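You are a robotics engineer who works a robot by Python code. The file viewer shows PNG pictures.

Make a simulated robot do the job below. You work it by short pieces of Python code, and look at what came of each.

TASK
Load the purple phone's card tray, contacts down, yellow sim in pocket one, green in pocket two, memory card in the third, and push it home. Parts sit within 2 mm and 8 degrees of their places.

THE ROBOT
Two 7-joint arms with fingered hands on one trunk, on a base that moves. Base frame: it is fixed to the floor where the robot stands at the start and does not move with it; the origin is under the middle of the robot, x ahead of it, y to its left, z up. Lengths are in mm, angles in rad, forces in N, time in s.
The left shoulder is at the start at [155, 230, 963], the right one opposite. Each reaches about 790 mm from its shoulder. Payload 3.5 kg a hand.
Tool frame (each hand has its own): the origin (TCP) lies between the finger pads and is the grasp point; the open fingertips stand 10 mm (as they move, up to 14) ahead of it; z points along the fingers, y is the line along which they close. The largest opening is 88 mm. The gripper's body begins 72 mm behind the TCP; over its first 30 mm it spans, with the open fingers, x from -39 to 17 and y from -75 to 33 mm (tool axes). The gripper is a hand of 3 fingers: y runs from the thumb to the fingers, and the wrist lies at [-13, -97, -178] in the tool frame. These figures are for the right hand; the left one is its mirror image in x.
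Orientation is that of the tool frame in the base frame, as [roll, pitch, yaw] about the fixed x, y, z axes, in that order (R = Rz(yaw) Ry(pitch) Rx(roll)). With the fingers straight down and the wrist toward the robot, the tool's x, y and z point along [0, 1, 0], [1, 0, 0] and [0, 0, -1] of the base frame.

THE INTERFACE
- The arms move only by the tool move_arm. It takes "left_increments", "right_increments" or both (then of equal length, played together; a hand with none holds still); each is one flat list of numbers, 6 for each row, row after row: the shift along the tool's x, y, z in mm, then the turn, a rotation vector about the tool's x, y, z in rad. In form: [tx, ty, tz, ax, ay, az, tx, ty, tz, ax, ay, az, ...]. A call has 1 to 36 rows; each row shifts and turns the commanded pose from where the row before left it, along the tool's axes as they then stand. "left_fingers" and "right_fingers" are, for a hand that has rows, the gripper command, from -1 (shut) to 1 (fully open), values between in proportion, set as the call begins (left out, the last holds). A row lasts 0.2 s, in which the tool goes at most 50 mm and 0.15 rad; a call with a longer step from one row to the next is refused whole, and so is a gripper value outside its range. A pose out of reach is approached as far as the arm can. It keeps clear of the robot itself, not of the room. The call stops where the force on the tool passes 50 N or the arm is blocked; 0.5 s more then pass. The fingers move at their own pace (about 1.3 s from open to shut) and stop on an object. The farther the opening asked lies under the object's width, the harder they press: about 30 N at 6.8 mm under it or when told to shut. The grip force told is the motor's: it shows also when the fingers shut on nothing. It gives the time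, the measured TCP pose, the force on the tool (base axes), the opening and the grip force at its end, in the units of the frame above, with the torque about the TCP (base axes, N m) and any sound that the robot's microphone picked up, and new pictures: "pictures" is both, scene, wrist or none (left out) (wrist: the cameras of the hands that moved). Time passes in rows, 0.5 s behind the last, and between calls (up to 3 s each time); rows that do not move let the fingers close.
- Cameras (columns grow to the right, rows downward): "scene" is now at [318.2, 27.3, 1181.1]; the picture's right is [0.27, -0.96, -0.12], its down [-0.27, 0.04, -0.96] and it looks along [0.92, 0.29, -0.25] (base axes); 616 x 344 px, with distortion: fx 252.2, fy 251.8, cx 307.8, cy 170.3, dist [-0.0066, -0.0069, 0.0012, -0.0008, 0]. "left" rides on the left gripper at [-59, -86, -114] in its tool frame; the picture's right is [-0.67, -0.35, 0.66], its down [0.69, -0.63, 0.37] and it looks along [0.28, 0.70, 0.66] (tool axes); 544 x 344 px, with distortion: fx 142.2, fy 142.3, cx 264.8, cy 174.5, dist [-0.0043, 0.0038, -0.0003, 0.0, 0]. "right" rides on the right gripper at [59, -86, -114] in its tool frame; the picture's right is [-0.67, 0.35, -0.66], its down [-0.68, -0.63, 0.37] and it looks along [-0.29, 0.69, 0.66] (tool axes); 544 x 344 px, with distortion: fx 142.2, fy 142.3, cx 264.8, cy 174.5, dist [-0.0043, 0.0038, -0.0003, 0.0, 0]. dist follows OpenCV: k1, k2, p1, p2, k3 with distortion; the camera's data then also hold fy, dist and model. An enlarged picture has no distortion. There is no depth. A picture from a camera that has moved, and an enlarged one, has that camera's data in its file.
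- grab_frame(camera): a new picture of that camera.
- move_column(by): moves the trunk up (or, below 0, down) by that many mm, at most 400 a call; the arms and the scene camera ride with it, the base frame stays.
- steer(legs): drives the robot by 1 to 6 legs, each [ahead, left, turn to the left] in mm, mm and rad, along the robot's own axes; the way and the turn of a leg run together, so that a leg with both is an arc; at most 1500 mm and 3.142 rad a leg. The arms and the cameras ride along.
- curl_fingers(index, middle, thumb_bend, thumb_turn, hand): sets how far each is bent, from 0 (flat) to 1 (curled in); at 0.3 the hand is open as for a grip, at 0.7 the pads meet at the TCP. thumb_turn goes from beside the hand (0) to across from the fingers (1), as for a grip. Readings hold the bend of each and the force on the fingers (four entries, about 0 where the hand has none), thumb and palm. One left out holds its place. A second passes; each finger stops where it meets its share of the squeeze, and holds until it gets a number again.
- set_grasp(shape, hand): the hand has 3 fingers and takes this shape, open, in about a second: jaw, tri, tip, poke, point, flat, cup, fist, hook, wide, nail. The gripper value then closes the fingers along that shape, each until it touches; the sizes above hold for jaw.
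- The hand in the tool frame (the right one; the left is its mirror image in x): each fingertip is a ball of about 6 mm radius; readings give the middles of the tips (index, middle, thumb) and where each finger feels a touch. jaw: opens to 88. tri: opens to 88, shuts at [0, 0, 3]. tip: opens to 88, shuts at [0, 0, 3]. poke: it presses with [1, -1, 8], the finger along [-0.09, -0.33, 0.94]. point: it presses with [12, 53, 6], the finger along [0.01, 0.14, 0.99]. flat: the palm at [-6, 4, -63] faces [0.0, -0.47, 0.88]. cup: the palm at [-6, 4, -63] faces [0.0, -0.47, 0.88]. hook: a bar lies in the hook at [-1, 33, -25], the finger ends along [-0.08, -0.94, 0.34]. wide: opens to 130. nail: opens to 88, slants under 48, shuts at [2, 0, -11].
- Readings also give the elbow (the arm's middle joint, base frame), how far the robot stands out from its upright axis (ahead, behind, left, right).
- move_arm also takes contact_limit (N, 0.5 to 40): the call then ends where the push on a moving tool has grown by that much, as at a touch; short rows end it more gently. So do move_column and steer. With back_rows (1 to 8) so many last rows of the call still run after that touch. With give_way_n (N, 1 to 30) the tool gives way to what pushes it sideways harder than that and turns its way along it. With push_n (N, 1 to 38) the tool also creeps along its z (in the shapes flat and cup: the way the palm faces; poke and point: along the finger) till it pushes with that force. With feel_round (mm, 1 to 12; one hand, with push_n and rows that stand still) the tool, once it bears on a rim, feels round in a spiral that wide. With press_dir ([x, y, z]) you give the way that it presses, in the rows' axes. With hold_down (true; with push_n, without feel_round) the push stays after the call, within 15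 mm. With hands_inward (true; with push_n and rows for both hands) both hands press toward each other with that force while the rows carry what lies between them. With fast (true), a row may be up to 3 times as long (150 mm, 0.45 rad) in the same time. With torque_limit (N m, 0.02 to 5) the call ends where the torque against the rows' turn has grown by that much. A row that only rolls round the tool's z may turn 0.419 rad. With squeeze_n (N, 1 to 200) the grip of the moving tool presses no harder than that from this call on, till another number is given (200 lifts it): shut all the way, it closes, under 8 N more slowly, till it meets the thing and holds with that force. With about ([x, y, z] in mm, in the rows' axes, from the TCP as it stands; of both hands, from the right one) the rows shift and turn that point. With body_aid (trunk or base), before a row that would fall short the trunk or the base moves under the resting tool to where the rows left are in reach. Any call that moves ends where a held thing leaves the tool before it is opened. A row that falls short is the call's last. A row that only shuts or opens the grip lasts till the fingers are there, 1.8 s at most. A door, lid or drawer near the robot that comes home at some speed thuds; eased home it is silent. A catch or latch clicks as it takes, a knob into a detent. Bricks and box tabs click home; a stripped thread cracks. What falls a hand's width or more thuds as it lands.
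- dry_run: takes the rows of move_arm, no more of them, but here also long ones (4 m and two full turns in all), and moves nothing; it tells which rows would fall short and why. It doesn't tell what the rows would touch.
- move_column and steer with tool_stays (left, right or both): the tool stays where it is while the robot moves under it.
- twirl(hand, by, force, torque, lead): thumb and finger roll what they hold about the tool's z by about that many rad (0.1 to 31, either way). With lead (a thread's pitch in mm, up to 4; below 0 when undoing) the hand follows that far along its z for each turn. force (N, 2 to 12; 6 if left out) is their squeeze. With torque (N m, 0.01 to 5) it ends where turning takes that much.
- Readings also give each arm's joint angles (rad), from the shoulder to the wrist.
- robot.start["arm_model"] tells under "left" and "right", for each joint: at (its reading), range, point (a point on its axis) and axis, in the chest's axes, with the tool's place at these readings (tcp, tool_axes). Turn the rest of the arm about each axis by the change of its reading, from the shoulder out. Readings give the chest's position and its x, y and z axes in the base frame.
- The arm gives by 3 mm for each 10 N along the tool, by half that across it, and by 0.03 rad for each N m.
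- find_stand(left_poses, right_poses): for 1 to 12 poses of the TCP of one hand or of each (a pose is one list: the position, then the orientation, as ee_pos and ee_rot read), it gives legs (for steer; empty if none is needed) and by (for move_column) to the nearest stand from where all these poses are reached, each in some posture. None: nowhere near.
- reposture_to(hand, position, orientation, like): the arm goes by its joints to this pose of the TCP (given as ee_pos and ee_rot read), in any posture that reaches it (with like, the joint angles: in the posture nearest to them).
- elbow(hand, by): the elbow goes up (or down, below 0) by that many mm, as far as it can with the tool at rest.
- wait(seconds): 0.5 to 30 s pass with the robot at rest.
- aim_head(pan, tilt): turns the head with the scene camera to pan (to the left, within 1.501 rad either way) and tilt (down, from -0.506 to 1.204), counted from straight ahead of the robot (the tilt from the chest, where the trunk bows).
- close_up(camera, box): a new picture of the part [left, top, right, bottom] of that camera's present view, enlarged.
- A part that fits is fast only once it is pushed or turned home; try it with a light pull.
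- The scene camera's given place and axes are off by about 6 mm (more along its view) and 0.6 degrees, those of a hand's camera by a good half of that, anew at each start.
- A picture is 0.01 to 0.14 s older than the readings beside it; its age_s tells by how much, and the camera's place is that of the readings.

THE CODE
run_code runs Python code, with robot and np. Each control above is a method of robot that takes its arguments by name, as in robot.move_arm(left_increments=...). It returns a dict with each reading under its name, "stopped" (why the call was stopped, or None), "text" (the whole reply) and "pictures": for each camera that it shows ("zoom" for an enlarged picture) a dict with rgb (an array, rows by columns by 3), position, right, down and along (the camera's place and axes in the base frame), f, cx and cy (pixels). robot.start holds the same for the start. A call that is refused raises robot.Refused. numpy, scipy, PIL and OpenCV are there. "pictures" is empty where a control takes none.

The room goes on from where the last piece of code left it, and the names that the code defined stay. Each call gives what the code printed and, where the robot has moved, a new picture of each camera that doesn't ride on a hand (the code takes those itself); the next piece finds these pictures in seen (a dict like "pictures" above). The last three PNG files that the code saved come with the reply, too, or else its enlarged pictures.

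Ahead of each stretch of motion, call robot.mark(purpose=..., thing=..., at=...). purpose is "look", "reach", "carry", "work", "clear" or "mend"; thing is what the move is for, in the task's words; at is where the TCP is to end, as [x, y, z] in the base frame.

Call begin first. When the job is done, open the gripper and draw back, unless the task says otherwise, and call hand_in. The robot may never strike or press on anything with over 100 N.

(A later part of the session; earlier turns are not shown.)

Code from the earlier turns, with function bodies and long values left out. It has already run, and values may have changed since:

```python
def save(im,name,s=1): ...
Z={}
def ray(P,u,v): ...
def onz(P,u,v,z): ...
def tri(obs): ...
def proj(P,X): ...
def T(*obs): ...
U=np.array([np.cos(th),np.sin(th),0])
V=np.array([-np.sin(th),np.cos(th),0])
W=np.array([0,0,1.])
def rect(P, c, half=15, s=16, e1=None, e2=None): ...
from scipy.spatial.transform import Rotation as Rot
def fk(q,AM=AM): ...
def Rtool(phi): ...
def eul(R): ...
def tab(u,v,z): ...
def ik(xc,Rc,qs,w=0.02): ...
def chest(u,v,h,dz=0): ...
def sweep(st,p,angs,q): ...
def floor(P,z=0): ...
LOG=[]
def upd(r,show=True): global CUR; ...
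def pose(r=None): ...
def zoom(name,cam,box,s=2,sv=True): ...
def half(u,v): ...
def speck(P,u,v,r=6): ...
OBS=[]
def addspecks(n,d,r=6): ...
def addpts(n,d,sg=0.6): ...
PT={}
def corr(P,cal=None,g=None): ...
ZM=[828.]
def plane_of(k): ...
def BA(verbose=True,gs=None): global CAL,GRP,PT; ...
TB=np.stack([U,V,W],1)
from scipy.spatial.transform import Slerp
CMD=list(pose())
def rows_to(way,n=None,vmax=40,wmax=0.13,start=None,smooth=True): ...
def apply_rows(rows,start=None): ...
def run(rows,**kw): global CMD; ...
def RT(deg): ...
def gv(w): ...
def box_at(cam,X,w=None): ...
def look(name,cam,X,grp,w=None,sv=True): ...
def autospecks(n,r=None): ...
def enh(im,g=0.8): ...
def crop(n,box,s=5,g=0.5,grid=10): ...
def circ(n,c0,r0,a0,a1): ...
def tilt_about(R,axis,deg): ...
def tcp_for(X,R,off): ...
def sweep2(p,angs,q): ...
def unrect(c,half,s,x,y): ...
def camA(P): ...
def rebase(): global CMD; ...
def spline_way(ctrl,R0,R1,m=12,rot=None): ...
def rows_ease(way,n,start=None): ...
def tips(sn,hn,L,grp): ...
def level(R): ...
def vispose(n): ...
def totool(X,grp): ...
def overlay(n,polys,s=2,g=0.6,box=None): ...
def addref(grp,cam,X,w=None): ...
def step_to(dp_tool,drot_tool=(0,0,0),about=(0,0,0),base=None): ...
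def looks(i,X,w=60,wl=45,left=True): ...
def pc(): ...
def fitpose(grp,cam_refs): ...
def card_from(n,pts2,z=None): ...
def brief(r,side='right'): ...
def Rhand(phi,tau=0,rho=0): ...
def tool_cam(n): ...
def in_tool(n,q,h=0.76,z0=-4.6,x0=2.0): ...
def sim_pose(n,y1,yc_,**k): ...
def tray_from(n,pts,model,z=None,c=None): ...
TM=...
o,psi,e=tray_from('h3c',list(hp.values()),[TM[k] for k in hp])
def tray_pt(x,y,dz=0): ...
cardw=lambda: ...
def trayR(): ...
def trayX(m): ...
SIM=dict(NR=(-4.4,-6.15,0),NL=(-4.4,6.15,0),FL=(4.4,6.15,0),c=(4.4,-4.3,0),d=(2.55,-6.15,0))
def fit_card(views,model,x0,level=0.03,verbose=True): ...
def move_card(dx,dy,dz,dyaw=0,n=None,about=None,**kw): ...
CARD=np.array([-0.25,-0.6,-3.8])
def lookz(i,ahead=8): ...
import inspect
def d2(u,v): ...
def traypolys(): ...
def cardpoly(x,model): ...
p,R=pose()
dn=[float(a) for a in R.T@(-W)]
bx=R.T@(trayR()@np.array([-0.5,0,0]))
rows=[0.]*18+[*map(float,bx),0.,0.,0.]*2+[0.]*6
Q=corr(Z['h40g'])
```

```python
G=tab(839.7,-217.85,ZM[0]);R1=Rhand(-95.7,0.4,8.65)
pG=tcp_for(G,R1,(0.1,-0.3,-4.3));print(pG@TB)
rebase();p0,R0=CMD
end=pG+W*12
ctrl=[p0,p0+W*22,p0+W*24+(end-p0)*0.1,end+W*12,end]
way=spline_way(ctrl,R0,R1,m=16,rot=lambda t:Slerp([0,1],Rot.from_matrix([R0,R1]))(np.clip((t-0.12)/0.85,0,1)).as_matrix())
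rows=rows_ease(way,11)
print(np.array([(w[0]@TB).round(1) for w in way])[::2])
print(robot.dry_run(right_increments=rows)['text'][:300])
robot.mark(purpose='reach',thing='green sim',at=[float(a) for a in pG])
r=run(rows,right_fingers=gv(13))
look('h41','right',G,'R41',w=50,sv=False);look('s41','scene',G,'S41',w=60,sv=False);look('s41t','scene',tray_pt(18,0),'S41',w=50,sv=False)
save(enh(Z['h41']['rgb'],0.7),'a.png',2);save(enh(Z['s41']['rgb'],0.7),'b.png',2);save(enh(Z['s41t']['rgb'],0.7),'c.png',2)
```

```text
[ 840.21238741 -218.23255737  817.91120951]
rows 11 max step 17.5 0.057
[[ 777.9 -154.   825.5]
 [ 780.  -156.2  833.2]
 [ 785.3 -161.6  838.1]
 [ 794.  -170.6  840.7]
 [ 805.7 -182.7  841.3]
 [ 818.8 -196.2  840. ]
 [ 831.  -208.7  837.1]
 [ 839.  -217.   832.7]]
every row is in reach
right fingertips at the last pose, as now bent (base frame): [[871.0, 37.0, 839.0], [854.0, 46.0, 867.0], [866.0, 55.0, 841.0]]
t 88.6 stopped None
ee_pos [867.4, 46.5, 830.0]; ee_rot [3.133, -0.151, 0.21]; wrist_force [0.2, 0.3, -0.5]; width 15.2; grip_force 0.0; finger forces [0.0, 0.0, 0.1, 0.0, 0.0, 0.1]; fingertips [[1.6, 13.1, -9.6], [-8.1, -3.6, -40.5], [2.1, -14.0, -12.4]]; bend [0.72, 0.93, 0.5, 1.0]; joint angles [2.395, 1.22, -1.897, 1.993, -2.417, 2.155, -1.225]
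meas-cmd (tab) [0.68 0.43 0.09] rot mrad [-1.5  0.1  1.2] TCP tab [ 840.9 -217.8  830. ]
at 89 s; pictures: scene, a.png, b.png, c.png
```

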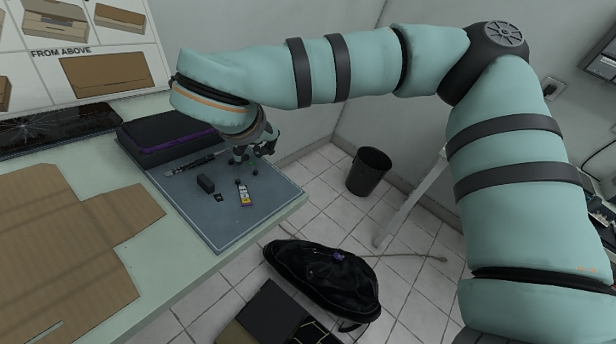

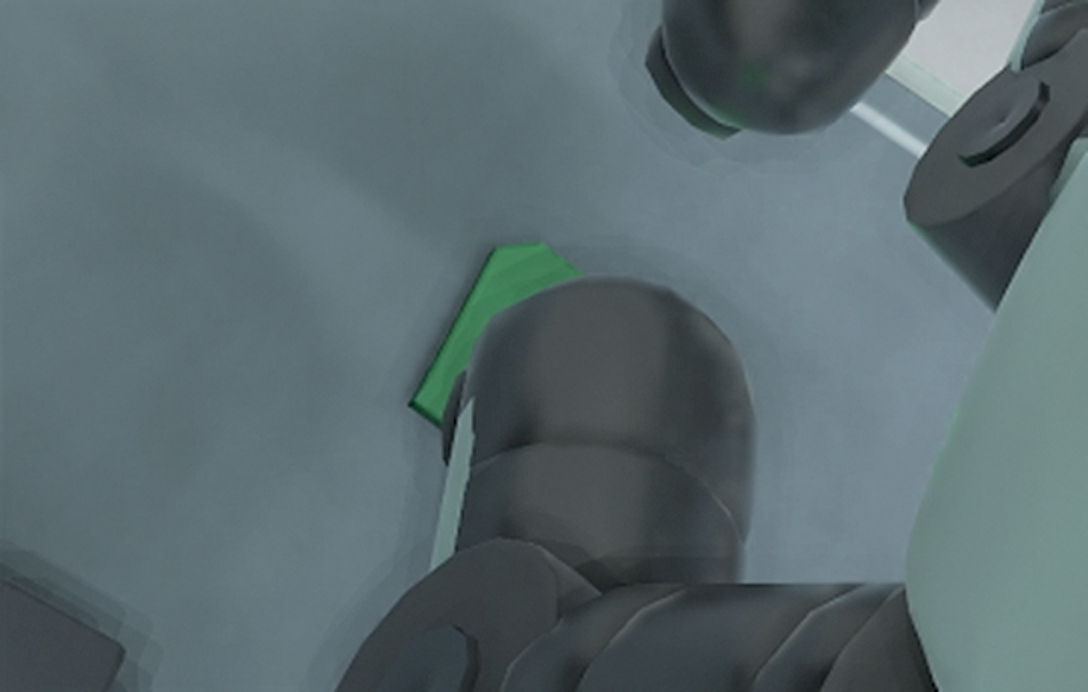

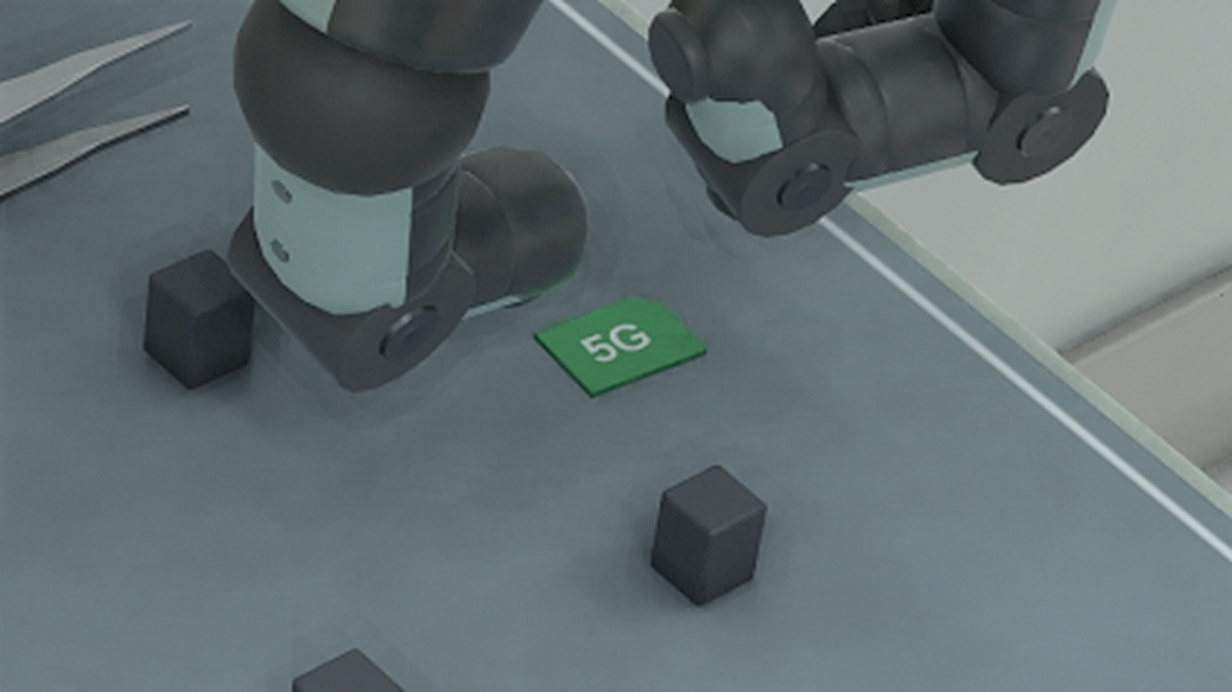

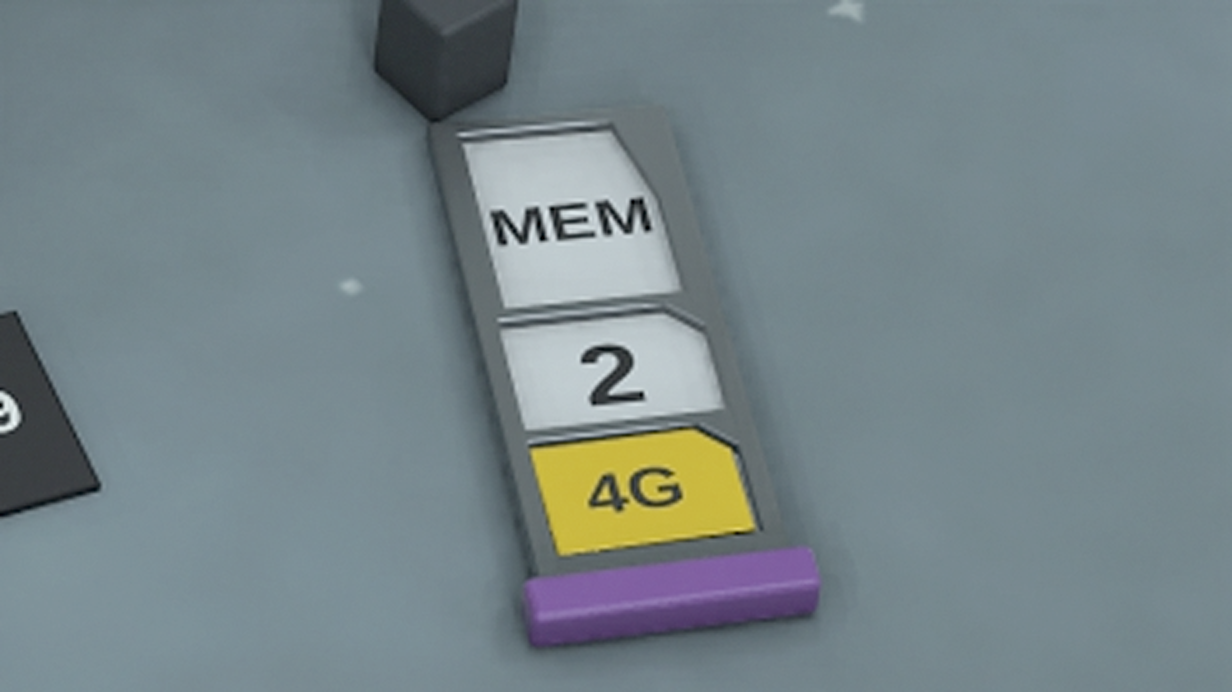

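```python
addpts('h41',{'gFL':(410,402),'gc':(496,246),'gd':(543,243)});addpts('h40g',{'gc':(554,196),'gd':(582,192)})
addpts('s41',{'gFL':(534,334),'gNL':(593,393),'gNR':(706,349),'gc':(630,296),'gd':(662,302)})
autospecks('s41t');addref('R41','right',PT['spA'],w=60);addref('R41','right',PT['spE'],w=60)
BA(False)
for k in ['gFL','gNL','gNR','gc','gd']: print(k,(PT[k]@TB).round(2))
G=(PT['gFL']+PT['gNR'])/2;G[2]=ZM[0]
pv,Rv=vispose('h41');print('vis TCP',(pv@TB).round(2),'read',(pose()[0]@TB).round(2))
want=tcp_for(G,Rv,(0.1,-0.3,-4.3));print('delta',((want-pv)@TB).round(2),'heading',np.degrees(np.arctan2(Rv[:,1]@V,Rv[:,1]@U)))
for c in [(855.2,-184.2),(855.2,-190.3)]: print('cube in tool at pick',((tab(*c,ZM[0]+8.5)-want)@Rv).round(1))
# knuckle corners
Q=corr(Z['s41'])
for h in (14,16,18,20): print(h,(onz(Q,*half(230,250),ZM[0]+h)@TB).round(1),(onz(Q,*half(358,390),ZM[0]+h)@TB).round(1))
save(enh(Z['s41t']['rgb'],0.7),'c.png',1)
```

```text
s41t [('spC', np.float64(0.5), np.float64(0.4))]
ref180 [('spA', np.float64(-24.3), np.float64(25.0))]
ref181 []
gFL [ 844.88 -212.42  822.64]
gNL [ 836.12 -211.41  823.1 ]
gNR [ 834.87 -223.5   822.98]
gc [ 843.85 -222.57  823.01]
gd [ 841.59 -224.22  823.17]
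vis TCP [ 841.45 -218.4   830.35] read [ 840.9 -217.8  830. ]
delta [ -1.06   0.02 -12.31] heading -95.56483383236657
cube in tool at pick [ 13.3 -35.3 -11.3]
cube in tool at pick [ 13.9 -29.2 -11.2]
14 [ 856.1 -187.4  836.3] [ 836.9 -185.3  836.3]
16 [ 854.4 -185.9  838.3] [ 835.4 -183.8  838.3]
18 [ 852.7 -184.4  840.3] [ 833.8 -182.3  840.3]
20 [ 851.  -182.9  842.3] [ 832.2 -180.8  842.3]
at 89 s; pictures: c.png
```

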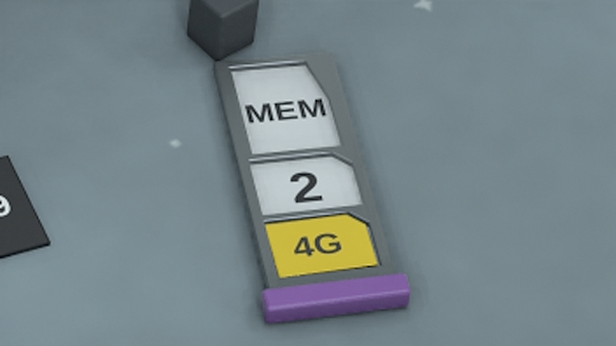

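```python
OBS[:]=[q for q in OBS if q[0]!='ref180']
BA(False)
G=(PT['gFL']+PT['gNR'])/2;G[2]=ZM[0]
pv,Rv=vispose('h41');Rz=Rot.from_euler('z',1.8,degrees=True).as_matrix()
want=tcp_for(G,Rz@Rv,(0.8,-0.3,-4.3));print('delta',((want-pv)@TB).round(2))
rebase();p,R=CMD
dxy=want-pv;dxy[2]=0
way=[(p+dxy*0.8-W*2,Rot.from_euler('z',1.5,degrees=True).as_matrix()@R),(p+dxy-W*4.5,Rz@R),(p+dxy-W*9.3,Rz@R)]
robot.mark(purpose='reach',thing='green sim',at=[float(a) for a in want])
r=run(rows_to(way,n=5))
look('h42','right',G,'R42',w=50,sv=False);look('s42','scene',G+V*10,'S42',w=60,sv=False)
save(enh(Z['h42']['rgb'],0.7),'a.png',2);save(enh(Z['s42']['rgb'],0.7),'b.png',2)
```

```text
delta [ -1.79  -0.01 -12.54]
t 89.9 stopped None
ee_pos [866.4, 45.2, 820.0]; ee_rot [3.132, -0.15, 0.238]; wrist_force [0.2, 0.6, -0.3]; width 15.2; grip_force 0.1; finger forces [0.0, 0.1, 0.0, 0.0, 0.1, 0.1]; fingertips [[1.6, 13.1, -9.6], [-8.1, -3.6, -40.5], [2.1, -14.0, -12.4]]; bend [0.72, 0.93, 0.5, 1.0]; joint angles [2.37, 1.229, -1.897, 2.018, -2.431, 2.126, -1.213]
meas-cmd (tab) [ 0.45 -0.92 -0.7 ] rot mrad [-0.9  1.1 -3.6] TCP tab [ 839.55 -218.74  820.  ]
at 90 s; pictures: scene, a.png, b.png
```

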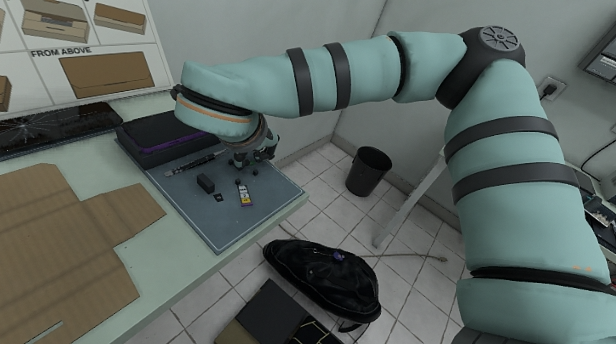

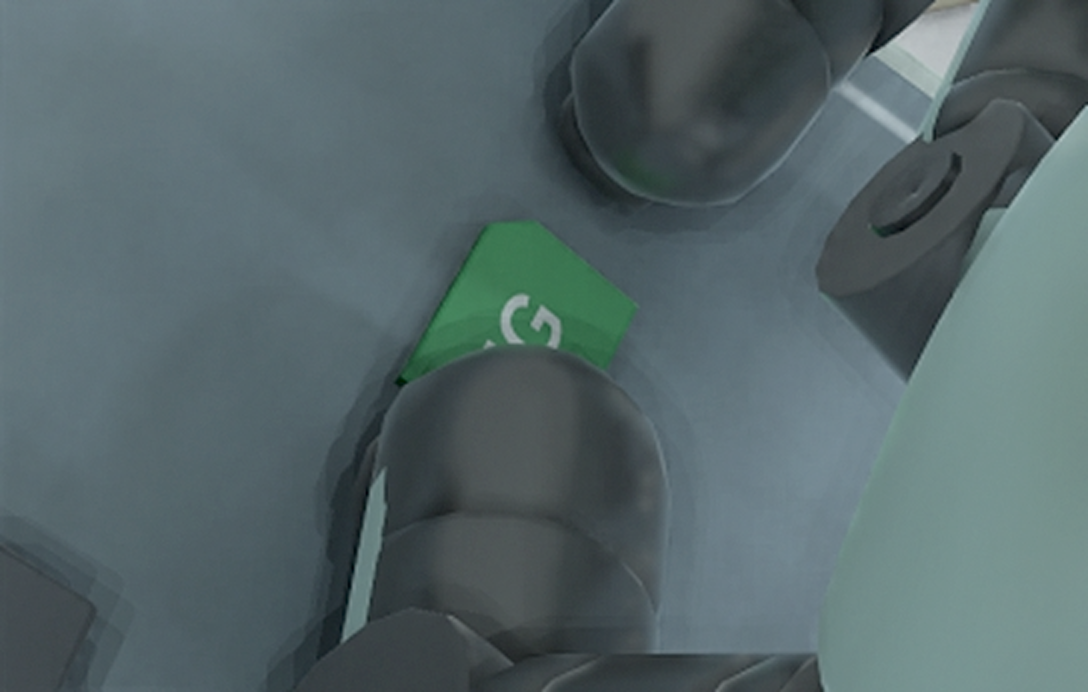

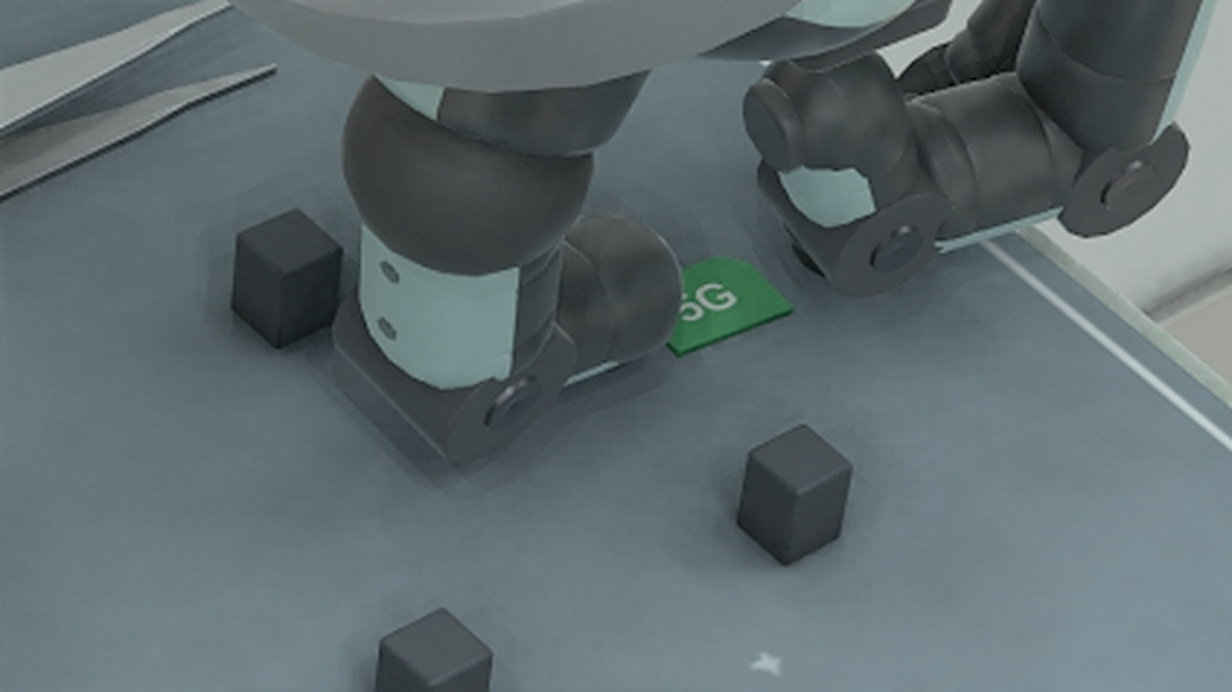

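```python
addpts('h42',{'gFL':(398,378),'gc':(487,224),'gd':(537,221),'gNR':(639,307)})
addref('R42','right',PT['spE'],w=60);addref('R42','right',PT['spB'],w=60)
BA(False)
pv,Rv=vispose('h42');print('vis TCP',(pv@TB).round(2),'read',(pose()[0]@TB).round(2))
G=(PT['gFL']+PT['gNR'])/2;G[2]=ZM[0]
hgt=pv[2]-818.0
print('height',hgt,'card in tool after descent',((G+W*hgt-pv)@Rv).round(2))
for k in ['gFL','gNL','gNR','gc','gd']: print(k,((PT[k]+W*hgt-pv)@Rv).round(2))
for i,L in enumerate(LOG[-32:]): print(round(L['t'],1) if 't' in L else L.get('time'),np.round(L['right_ee_pos'],1),L.get('right_width'),np.round(L.get('right_wrist_force'),1),L.get('right_finger_forces'))
```

```text
ref184 []
ref185 []
vis TCP [ 839.45 -219.31  818.98] read [ 839.55 -218.74  820.  ]
height 0.9796166718282393 card in tool after descent [ 1.08 -1.31 -4.27]
gFL [ 5.71 -7.19 -3.98]
gNL [-2.94 -7.6  -5.75]
gNR [-3.39  4.58 -5.56]
gc [ 5.41  2.97 -4.23]
gd [ 3.32  4.81 -4.7 ]
43.3 [837.6 161.  817.6] 10.9 [0.1 0.6 2.2] None
44.7 [836.4 161.  818.9] 7.4 [ 0.1 -0.2  0.2] None
45.7 [836.4 161.  818.8] 12.4 [ 0.1 -0.1 -0.9] None
46.7 [837.3 162.2 818.7] 12.6 [0.9 0.4 3.5] None
47.8 [838.6 161.  817.6] 10.4 [-0.6 -0.4  1.8] None
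49.6 [827.5 156.9 817.4] 9.4 [ 0.4 -0.3  2.4] None
50.5 [829.  156.4 818.3] 12.1 [ 0.2 -0.4  0.1] None
51.2 [830.7 158.5 820.2] 12.1 [ 0.2 -0.5 -0.2] None
52.4 [830.5 159.8 817.7] 12.3 [0.6 0.5 2.4] None
53.8 [830.8 160.  817.6] 14.0 [-1.  -2.2  4.4] None
55.0 [829.1 158.  838.4] 13.4 [0.  0.8 0.2] None
55.9 [829.1 157.9 838.1] 80.7 [0.9 0.5 0.6] None
59.9 [829.1 157.9 838. ] 5.2 [ 0.6 -0.5 -0.1] None
60.9 [831.7 158.5 836.9] 11.4 [-0.9  0.1 -0.2] None
62.3 [831.4 158.8 832.8] 11.7 [-0.1  0.7  2.5] None
63.4 [830.5 156.9 840.1] 11.7 [ 0.2 -0.4  0.6] None
64.3 [830.6 156.9 840. ] 79.6 [ 0.4  0.  -1. ] None
66.8 [830.6 156.9 840. ] 14.2 [-0.7 -0.9  0.1] None
68.3 [830.9 159.2 822.3] 14.1 [-0.5  0.2  0.4] None
68.6 [831.  159.3 822.4] 14.1 [-0.2  0.6  0. ] None
70.3 [831.  158.8 818.2] 14.3 [ 0.3 -0.3  4.2] None
71.7 [829.4 160.3 819. ] 12.6 [0.3 0.3 3.4] None
72.9 [829.7 159.6 817.6] 8.9 [1.3 0.3 3.4] None
74.0 [830.5 160.5 826.5] 8.2 [0.1 0.3 0.5] None
79.2 [788.1  86.7 832.4] 8.2 [ 0.3 -1.  -0.1] None
80.8 [788.6  88.  820.7] 8.2 [ 0.4 -0.3 -0.3] None
81.3 [789.4  88.3 820. ] 8.2 [0.9 1.2 0.5] None
82.6 [789.5  88.2 819.9] 13.7 [ 0.1 -0.1  0.6] None
84.2 [789.5  88.2 819.9] 6.6 [-0.4 -0.2 -0.4] None
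85.9 [787.8  88.4 820.4] 5.6 [ 2.2 -0.3  4.9] None
88.6 [867.4  46.5 830. ] 15.2 [ 0.2  0.3 -0.5] None
89.9 [866.4  45.2 820. ] 15.2 [ 0.2  0.6 -0.3] None
at 90 s; pictures: 485_zoom.png, 487_zoom.png
```

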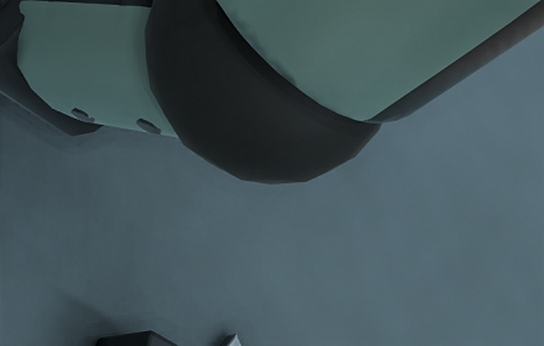

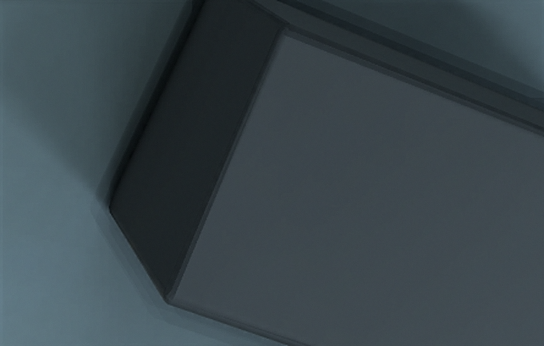

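```python
rebase();p,R=CMD
robot.mark(purpose='reach',thing='green sim',at=[float(a) for a in p-W*2])
dn=[float(a) for a in R.T@(-W)]
r=run([0.]*30,push_n=3.5,press_dir=dn)
print([k for k in r.keys()])
ff=[k for k in r if 'finger' in k and 'force' in k and 'right' in k];print(ff)
F=r[ff[0]]
if F[0]>0.8 and F[4]>0.8:
    rebase();r=run([0.]*24,right_fingers=gv(5.5),squeeze_n=3)
look('h43','right',G,'R43',w=50,sv=False);look('s43','scene',G+V*10,'S43',w=60,sv=False)
save(enh(Z['h43']['rgb'],0.7),'a.png',2);save(enh(Z['s43']['rgb'],0.7),'b.png',2)
```

```text
t 91.4 stopped None
ee_pos [865.9, 46.1, 817.4]; ee_rot [3.132, -0.15, 0.238]; wrist_force [-0.4, -0.2, 1.4]; mean force [-0.14, -0.06, 1.38]; width 12.1; grip_force 1.6; finger forces [0.6, 0.1, 0.1, 0.1, 0.8, 0.0]; fingertips [[3.1, 9.8, -11.4], [-7.3, -3.0, -44.0], [2.2, -12.5, -13.0]]; touch [[1.7, 9.5, -5.4], None, [-1.7, -13.2, -6.6]]; bend [0.74, 0.97, 0.5, 1.0]; joint angles [2.363, 1.227, -1.897, 2.021, -2.435, 2.122, -1.206]
meas-cmd (tab) [-0.2   1.01 -2.6 ] rot mrad [0. 0. 0.] TCP tab [ 839.35 -217.73  817.4 ]
['stopped', 'text', 't', 'left_ee_pos', 'left_ee_rot', 'left_wrist_force', 'left_mean force', 'left_wrist_torque', 'left_width', 'left_grip_force', 'left_shape', 'left_bend', 'left_finger forces', 'left_fingertips', 'left_joint angles', 'left_elbow', 'right_ee_pos', 'right_ee_rot', 'right_wrist_force', 'right_mean force', 'right_wrist_torque', 'right_width', 'right_grip_force', 'right_shape', 'right_bend', 'right_finger forces', 'right_fingertips', 'right_touch', 'right_joint angles', 'right_elbow', "right joints allow a turn about the tool's z of", 'trunk travel left (down, up)', 'robot x, y, heading', 'stands out', 'chest position', 'chest axes', 'head pan, tilt', 'pictures']
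['right_finger forces']
at 91 s; pictures: scene, a.png, b.png
```

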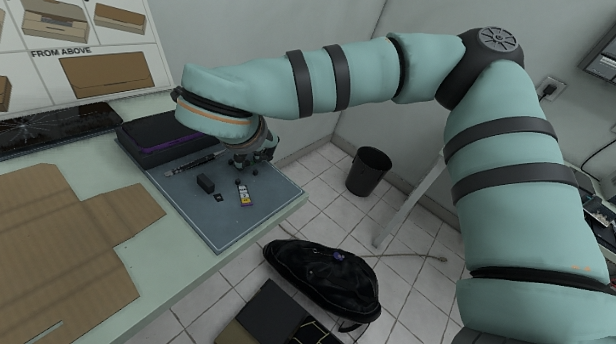

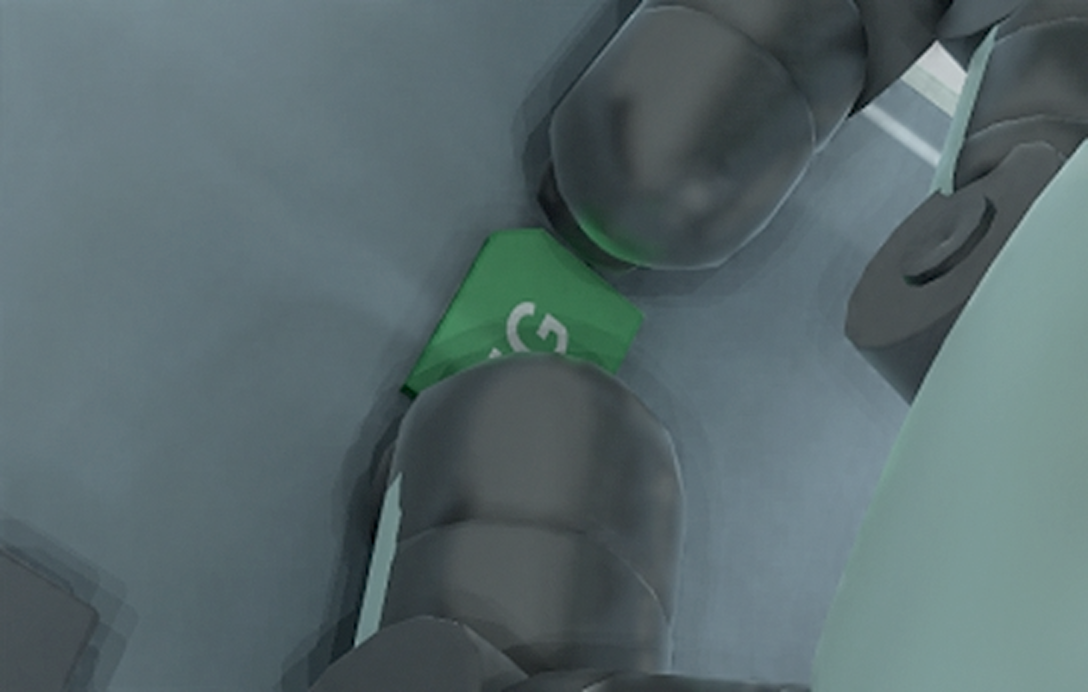

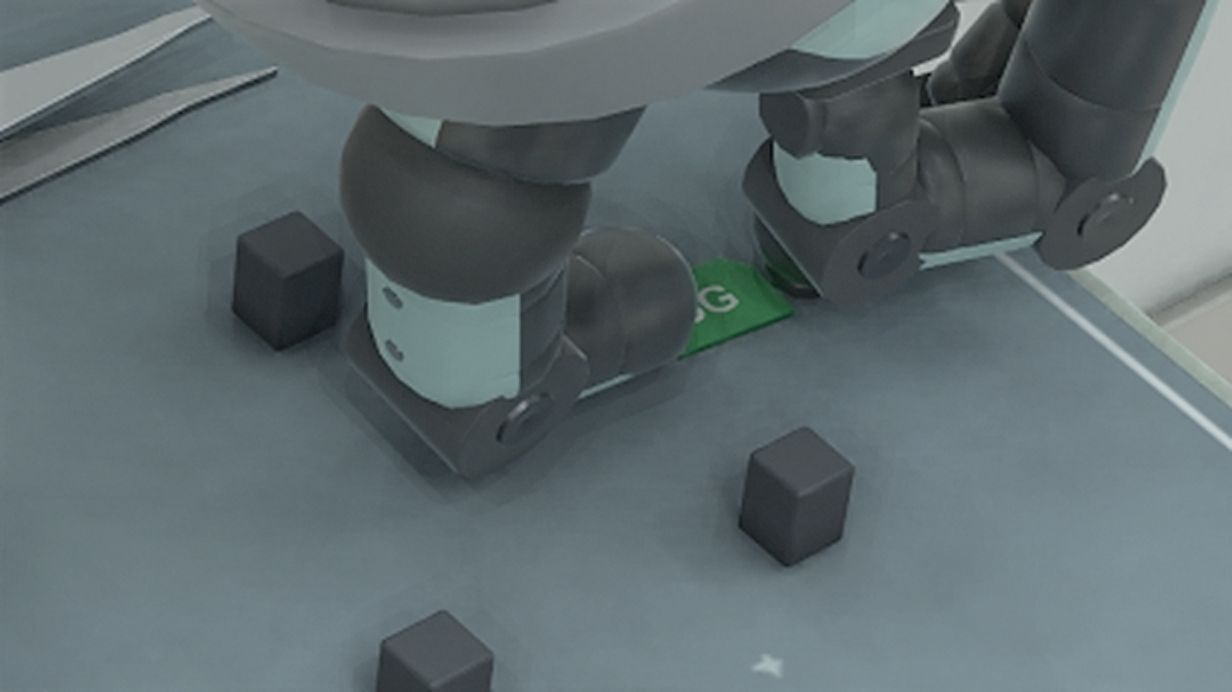

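```python
rebase();r=run([0.]*18,right_fingers=gv(5.5),squeeze_n=3,push_n=3,press_dir=dn)
look('h44','right',G,'R44',w=50,sv=False);look('s44','scene',G+V*10,'S44',w=60,sv=False)
save(enh(Z['h44']['rgb'],0.7),'a.png',2);save(enh(Z['s44']['rgb'],0.7),'b.png',2)
```

```text
t 92.4 stopped None
ee_pos [866.1, 45.9, 817.5]; ee_rot [3.132, -0.15, 0.238]; wrist_force [-0.4, 0.3, 2.5]; mean force [0.05, -0.03, 4.15]; width 10.4; grip_force 3.4; finger forces [1.9, 0.0, 0.0, 0.1, 2.1, 0.1]; fingertips [[3.1, 9.8, -11.4], [-7.6, -2.8, -45.5], [2.2, -12.5, -13.0]]; touch [[0.2, 7.1, -5.6], None, [-1.6, -9.6, -6.5]]; bend [0.74, 0.97, 0.5, 1.0]; joint angles [2.363, 1.229, -1.897, 2.019, -2.435, 2.121, -1.206]
meas-cmd (tab) [ 0.13 -0.25  0.1 ] rot mrad [0. 0. 0.] TCP tab [ 839.48 -217.98  817.5 ]
at 92 s; pictures: scene, a.png, b.png
```

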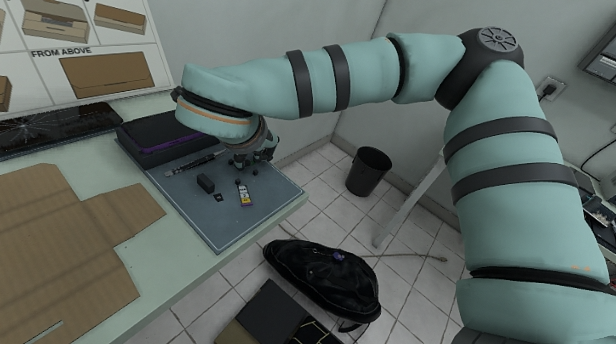

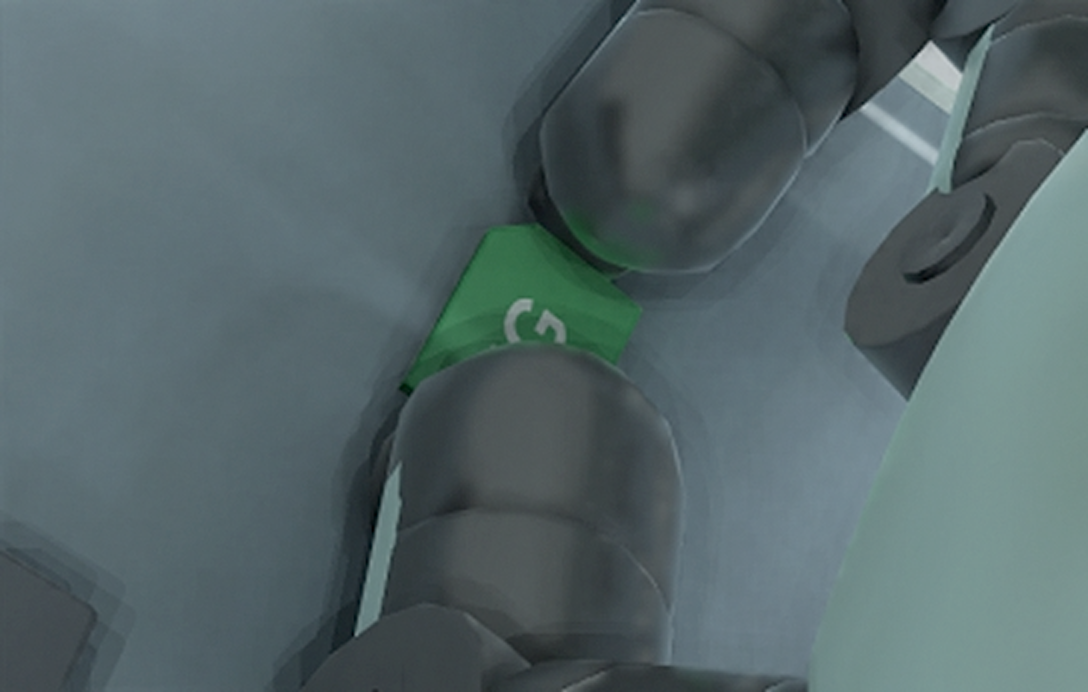

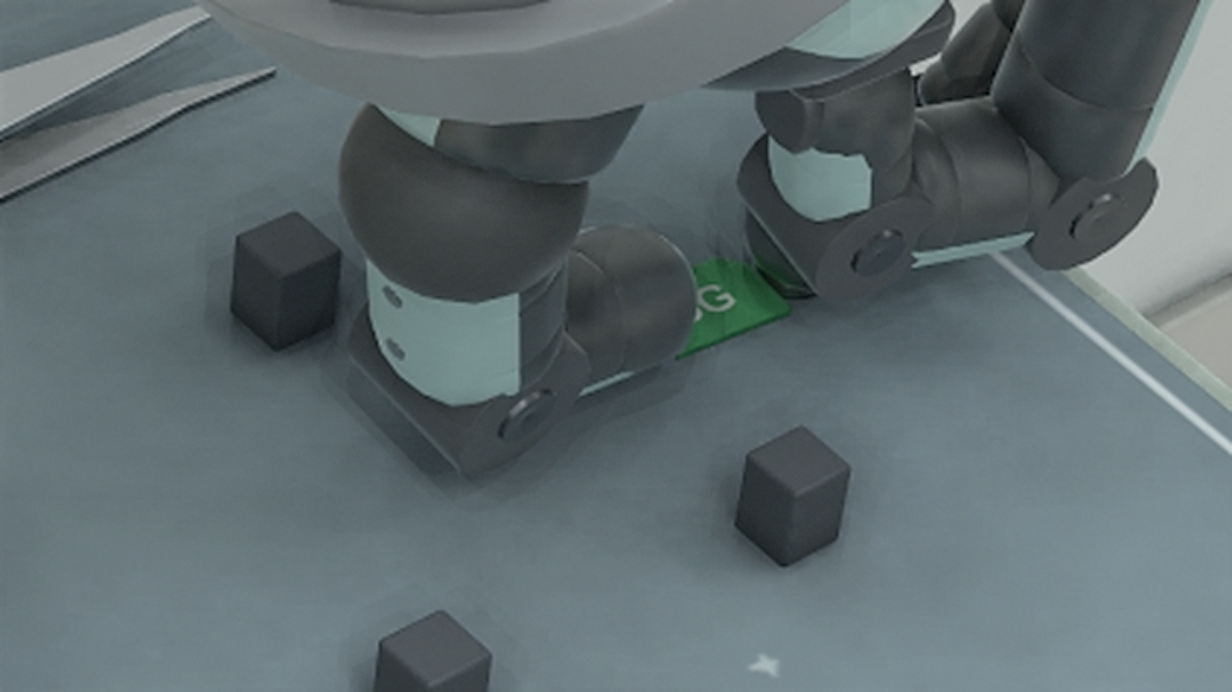

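```python
rebase();r=run([0.]*12,right_fingers=gv(5.5),squeeze_n=4.5)
look('h45','right',G,'R45',w=50,sv=False);look('s45','scene',G+V*10,'S45',w=60,sv=False)
save(enh(Z['h45']['rgb'],0.7),'a.png',2);save(enh(Z['s45']['rgb'],0.7),'b.png',2)
```

```text
t 92.9 stopped None
ee_pos [866.2, 46.0, 817.9]; ee_rot [3.132, -0.15, 0.238]; wrist_force [-0.8, -0.1, 2.6]; mean force [-0.58, 0.24, 2.44]; width 9.4; grip_force 4.8; finger forces [3.2, 0.0, 0.0, 0.0, 5.3, 0.1]; fingertips [[3.1, 9.8, -11.4], [-7.1, -2.9, -45.7], [2.4, -11.2, -12.2]]; touch [[-0.3, 6.0, -5.5], None, [-2.5, -6.4, -5.7]]; bend [0.74, 0.98, 0.5, 1.0]; joint angles [2.365, 1.229, -1.897, 2.019, -2.435, 2.121, -1.208]
meas-cmd (tab) [0.13 0.07 0.4 ] rot mrad [0. 0. 0.] TCP tab [ 839.6  -217.92  817.9 ]
at 93 s; pictures: scene, a.png, b.png
```

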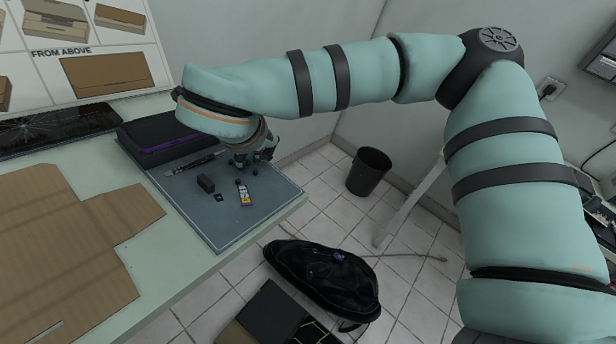

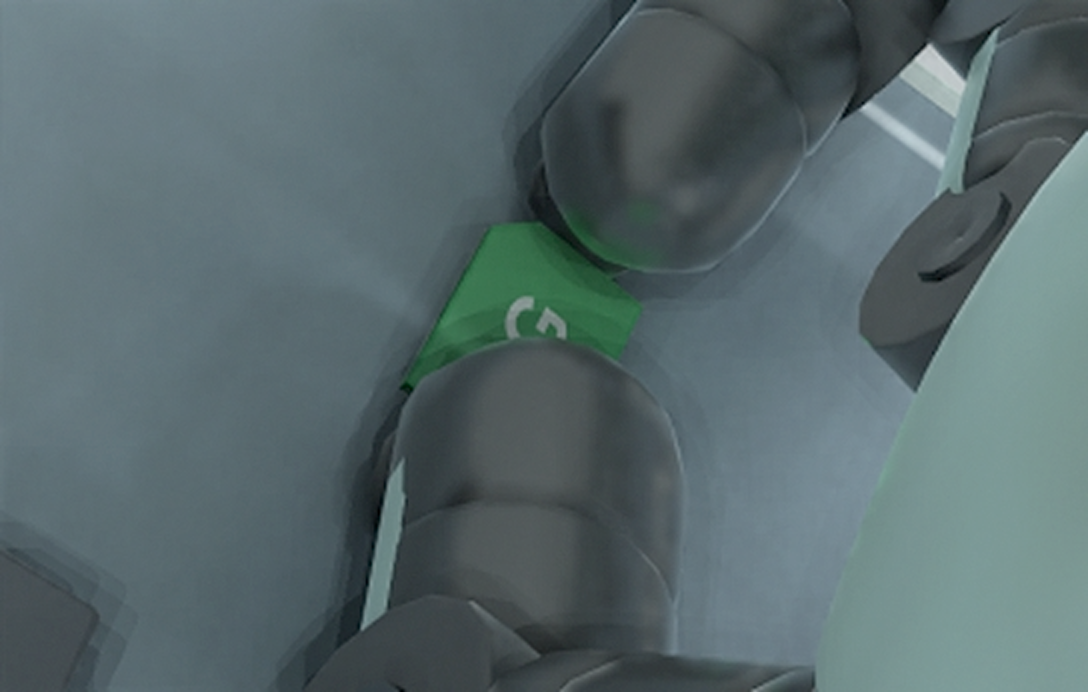

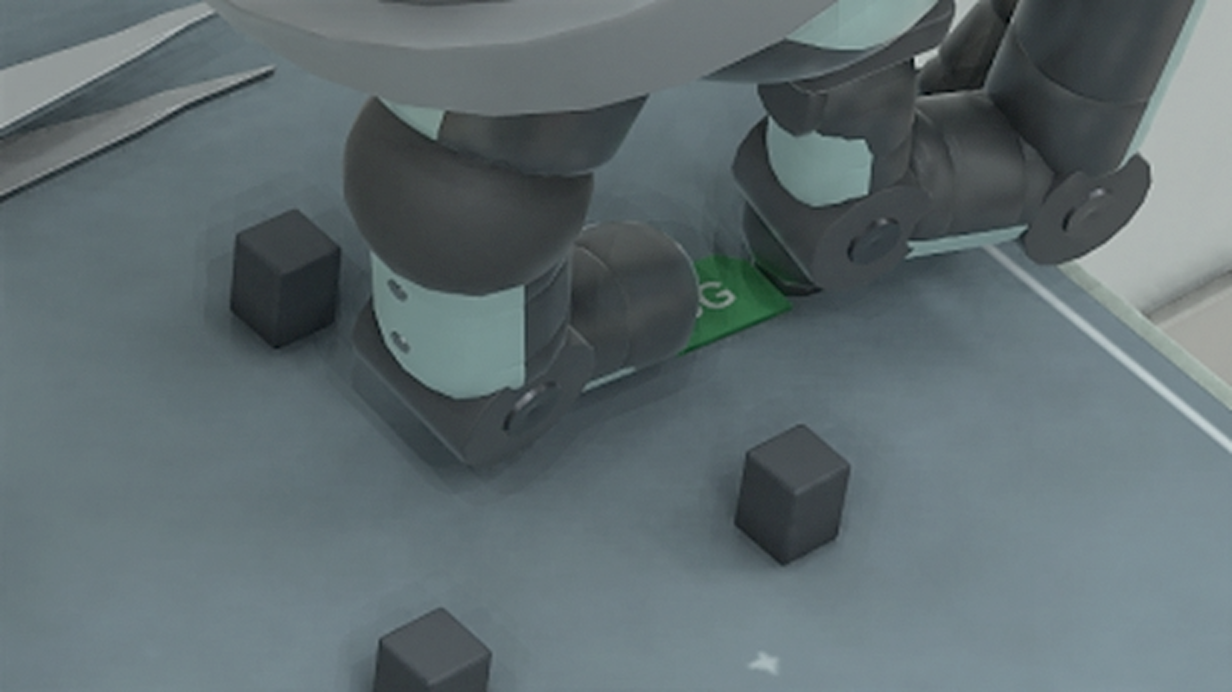

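```python
rebase();p,R=CMD
robot.mark(purpose='carry',thing='green sim',at=[float(a) for a in tcp_for(tray_pt(16.8,0),Rhand(psi-90,0.4,8.65),CARD)])
up=R.T@W;rows=[]
for d in (1.5,2.5,4,4): rows+=[*map(float,up*d),0.,0.,0.]
r=run(rows,squeeze_n=3.3)
look('h46','right',cardw(),'R46',w=50,sv=False);look('s46','scene',cardw(),'S46',w=50,sv=False)
save(enh(Z['h46']['rgb'],0.7),'a.png',2);save(enh(Z['s46']['rgb'],0.7),'b.png',2)
```

```text
t 94.0 stopped None
ee_pos [865.0, 44.7, 828.7]; ee_rot [3.131, -0.149, 0.239]; wrist_force [0.1, 0.6, 0.0]; width 8.5; grip_force 3.3; finger forces [2.1, 0.1, 0.0, 0.1, 2.1, 0.0]; fingertips [[2.9, 8.9, -10.4], [-7.1, -2.9, -45.7], [1.9, -12.0, -11.8]]; touch [[-1.3, 5.3, -5.8], None, [-0.9, -6.2, -5.2]]; bend [0.74, 0.98, 0.5, 1.0]; joint angles [2.395, 1.234, -1.899, 2.012, -2.423, 2.138, -1.236]
meas-cmd (tab) [-1.54 -0.88 -1.2 ] rot mrad [-0.9  1.1  0.9] TCP tab [ 838.06 -218.79  828.7 ]
at 94 s; pictures: scene, a.png, b.png
```

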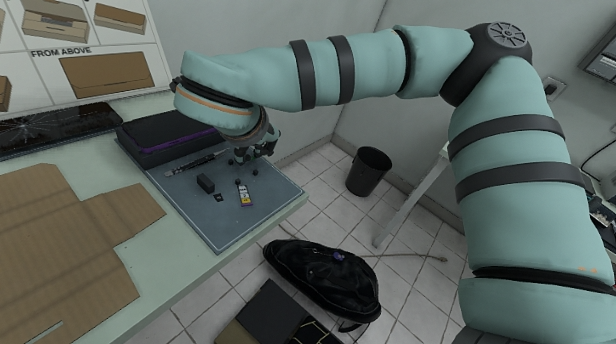

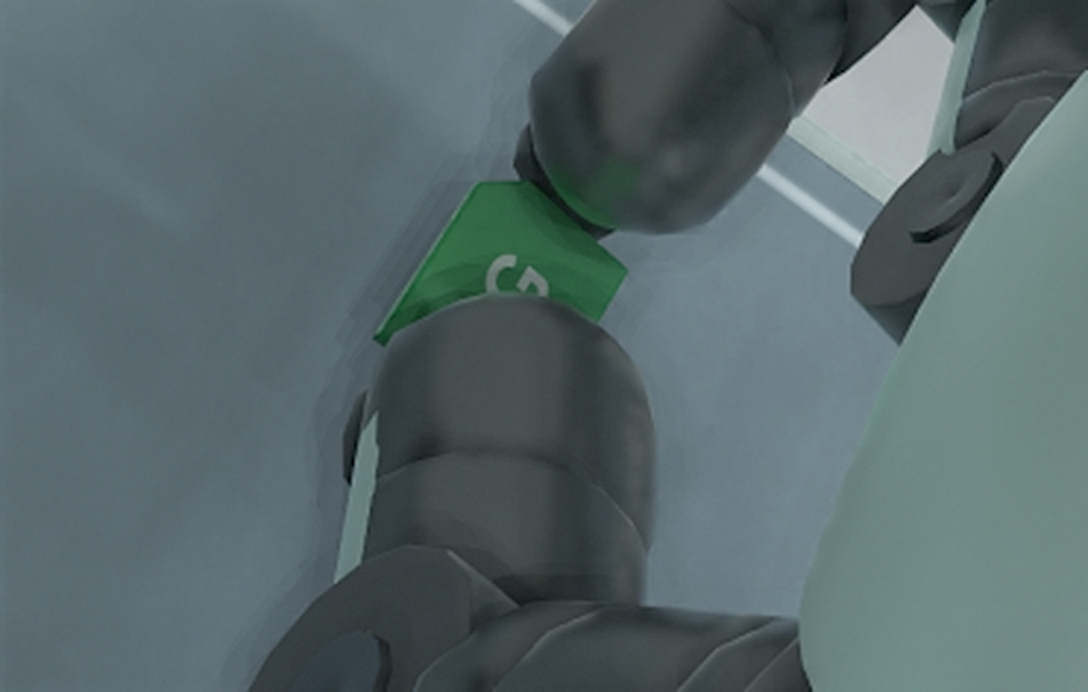

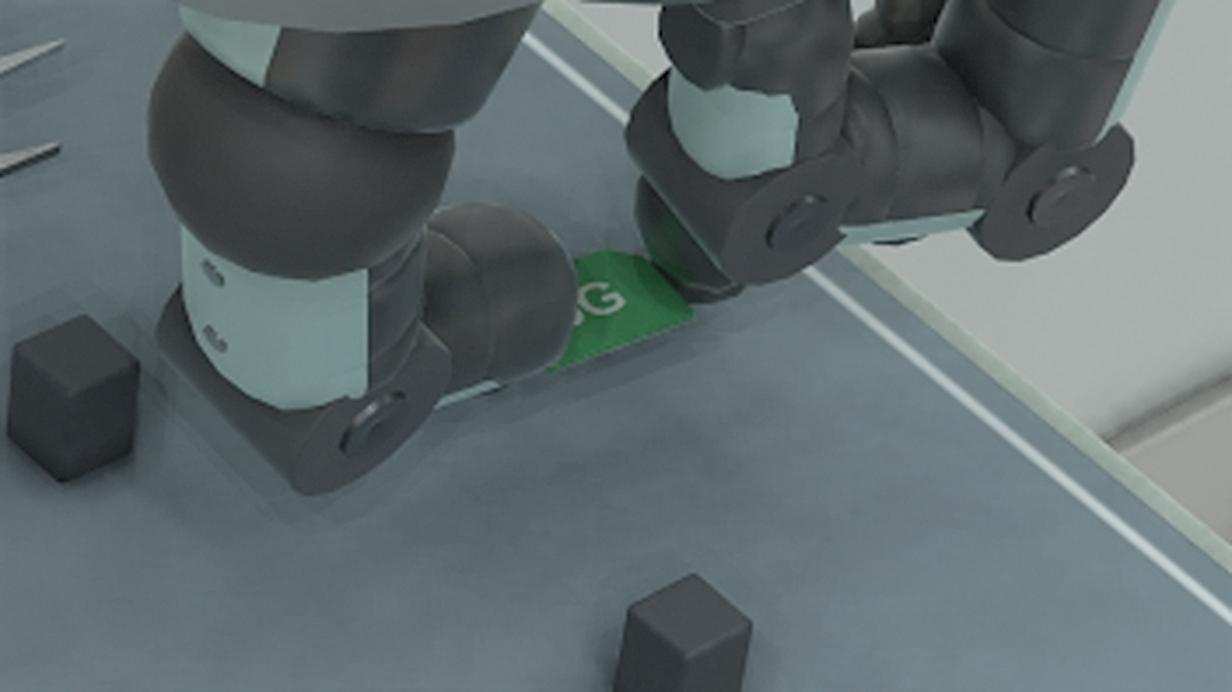

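```python
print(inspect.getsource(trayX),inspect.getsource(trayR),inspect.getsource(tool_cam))
o1,psi1,res=tray_from('s41t',[(428,124),(664,103),(458,129),(612,122),(682,291),(505,308),(724,409),(526,429),(499,319),(763,531),(558,556),(528,441)],[TM[k] for k in ['FL','FR','MFL','MFR','MNR','MNL','b2NR','b2NL','b2FL','b1NR','b1NL','b1FL']])
print(o,psi,o1,psi1,res.tolist())
def card_in_tool(n,pts,model,z=-4.56,x0=0.0):
    X=np.array([in_tool(n,q,h=0,z0=z,x0=x0) for q in pts.values()]);R=Z[n]['tcp'][1];up=R.T@W
    ex=np.array([1,0,0.])-up*up[0];ex/=np.linalg.norm(ex);ey=np.cross(up,ex)
    A=np.stack([X@ex,X@ey],1);M=np.array([model[k][:2] for k in pts],float)
    a=A-A.mean(0);b=M-M.mean(0);ang=np.arctan2((b[:,0]*a[:,1]-b[:,1]*a[:,0]).sum(),(a*b).sum())
    R2=np.array([[np.cos(ang),-np.sin(ang)],[np.sin(ang),np.cos(ang)]]);c=A.mean(0)-R2@M.mean(0)
    return c[0]*ex+c[1]*ey+up*(X@up).mean(),np.degrees(ang),(A-(M@R2.T+c)).round(2)
print(card_in_tool('h46',{'FL':(376,334),'c':(475,183),'d':(524,181),'NR':(627,268)},SIM))
print(card_in_tool('h37z',{'NR':d2(386,195.5),'c':d2(322,163.5),'d':d2(342,160.7)},SIM))
```

```text
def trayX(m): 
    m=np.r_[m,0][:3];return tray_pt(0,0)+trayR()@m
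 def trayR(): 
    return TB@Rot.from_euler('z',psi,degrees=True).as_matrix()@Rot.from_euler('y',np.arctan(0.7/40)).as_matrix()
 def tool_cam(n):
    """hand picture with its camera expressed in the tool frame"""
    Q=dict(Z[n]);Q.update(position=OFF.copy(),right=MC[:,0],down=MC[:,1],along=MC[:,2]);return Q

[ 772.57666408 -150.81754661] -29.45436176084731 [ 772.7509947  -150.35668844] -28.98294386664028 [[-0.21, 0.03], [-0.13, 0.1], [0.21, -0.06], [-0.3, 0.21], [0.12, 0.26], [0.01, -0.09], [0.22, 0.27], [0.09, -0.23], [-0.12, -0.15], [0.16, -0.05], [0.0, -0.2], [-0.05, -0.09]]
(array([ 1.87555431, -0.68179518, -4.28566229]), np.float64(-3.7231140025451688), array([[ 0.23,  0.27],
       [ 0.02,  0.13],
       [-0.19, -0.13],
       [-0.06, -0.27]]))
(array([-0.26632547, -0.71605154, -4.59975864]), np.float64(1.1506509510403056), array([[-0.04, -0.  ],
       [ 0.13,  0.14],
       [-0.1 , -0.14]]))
at 94 s; pictures: none, as the robot has not moved
```

```python
save(crop('s46',(255,105,385,200),9,0.6),'a.png');save(crop('h46',(175,75,330,185),7,0.6),'b.png')
```

```text
at 94 s; pictures: a.png, b.png
```

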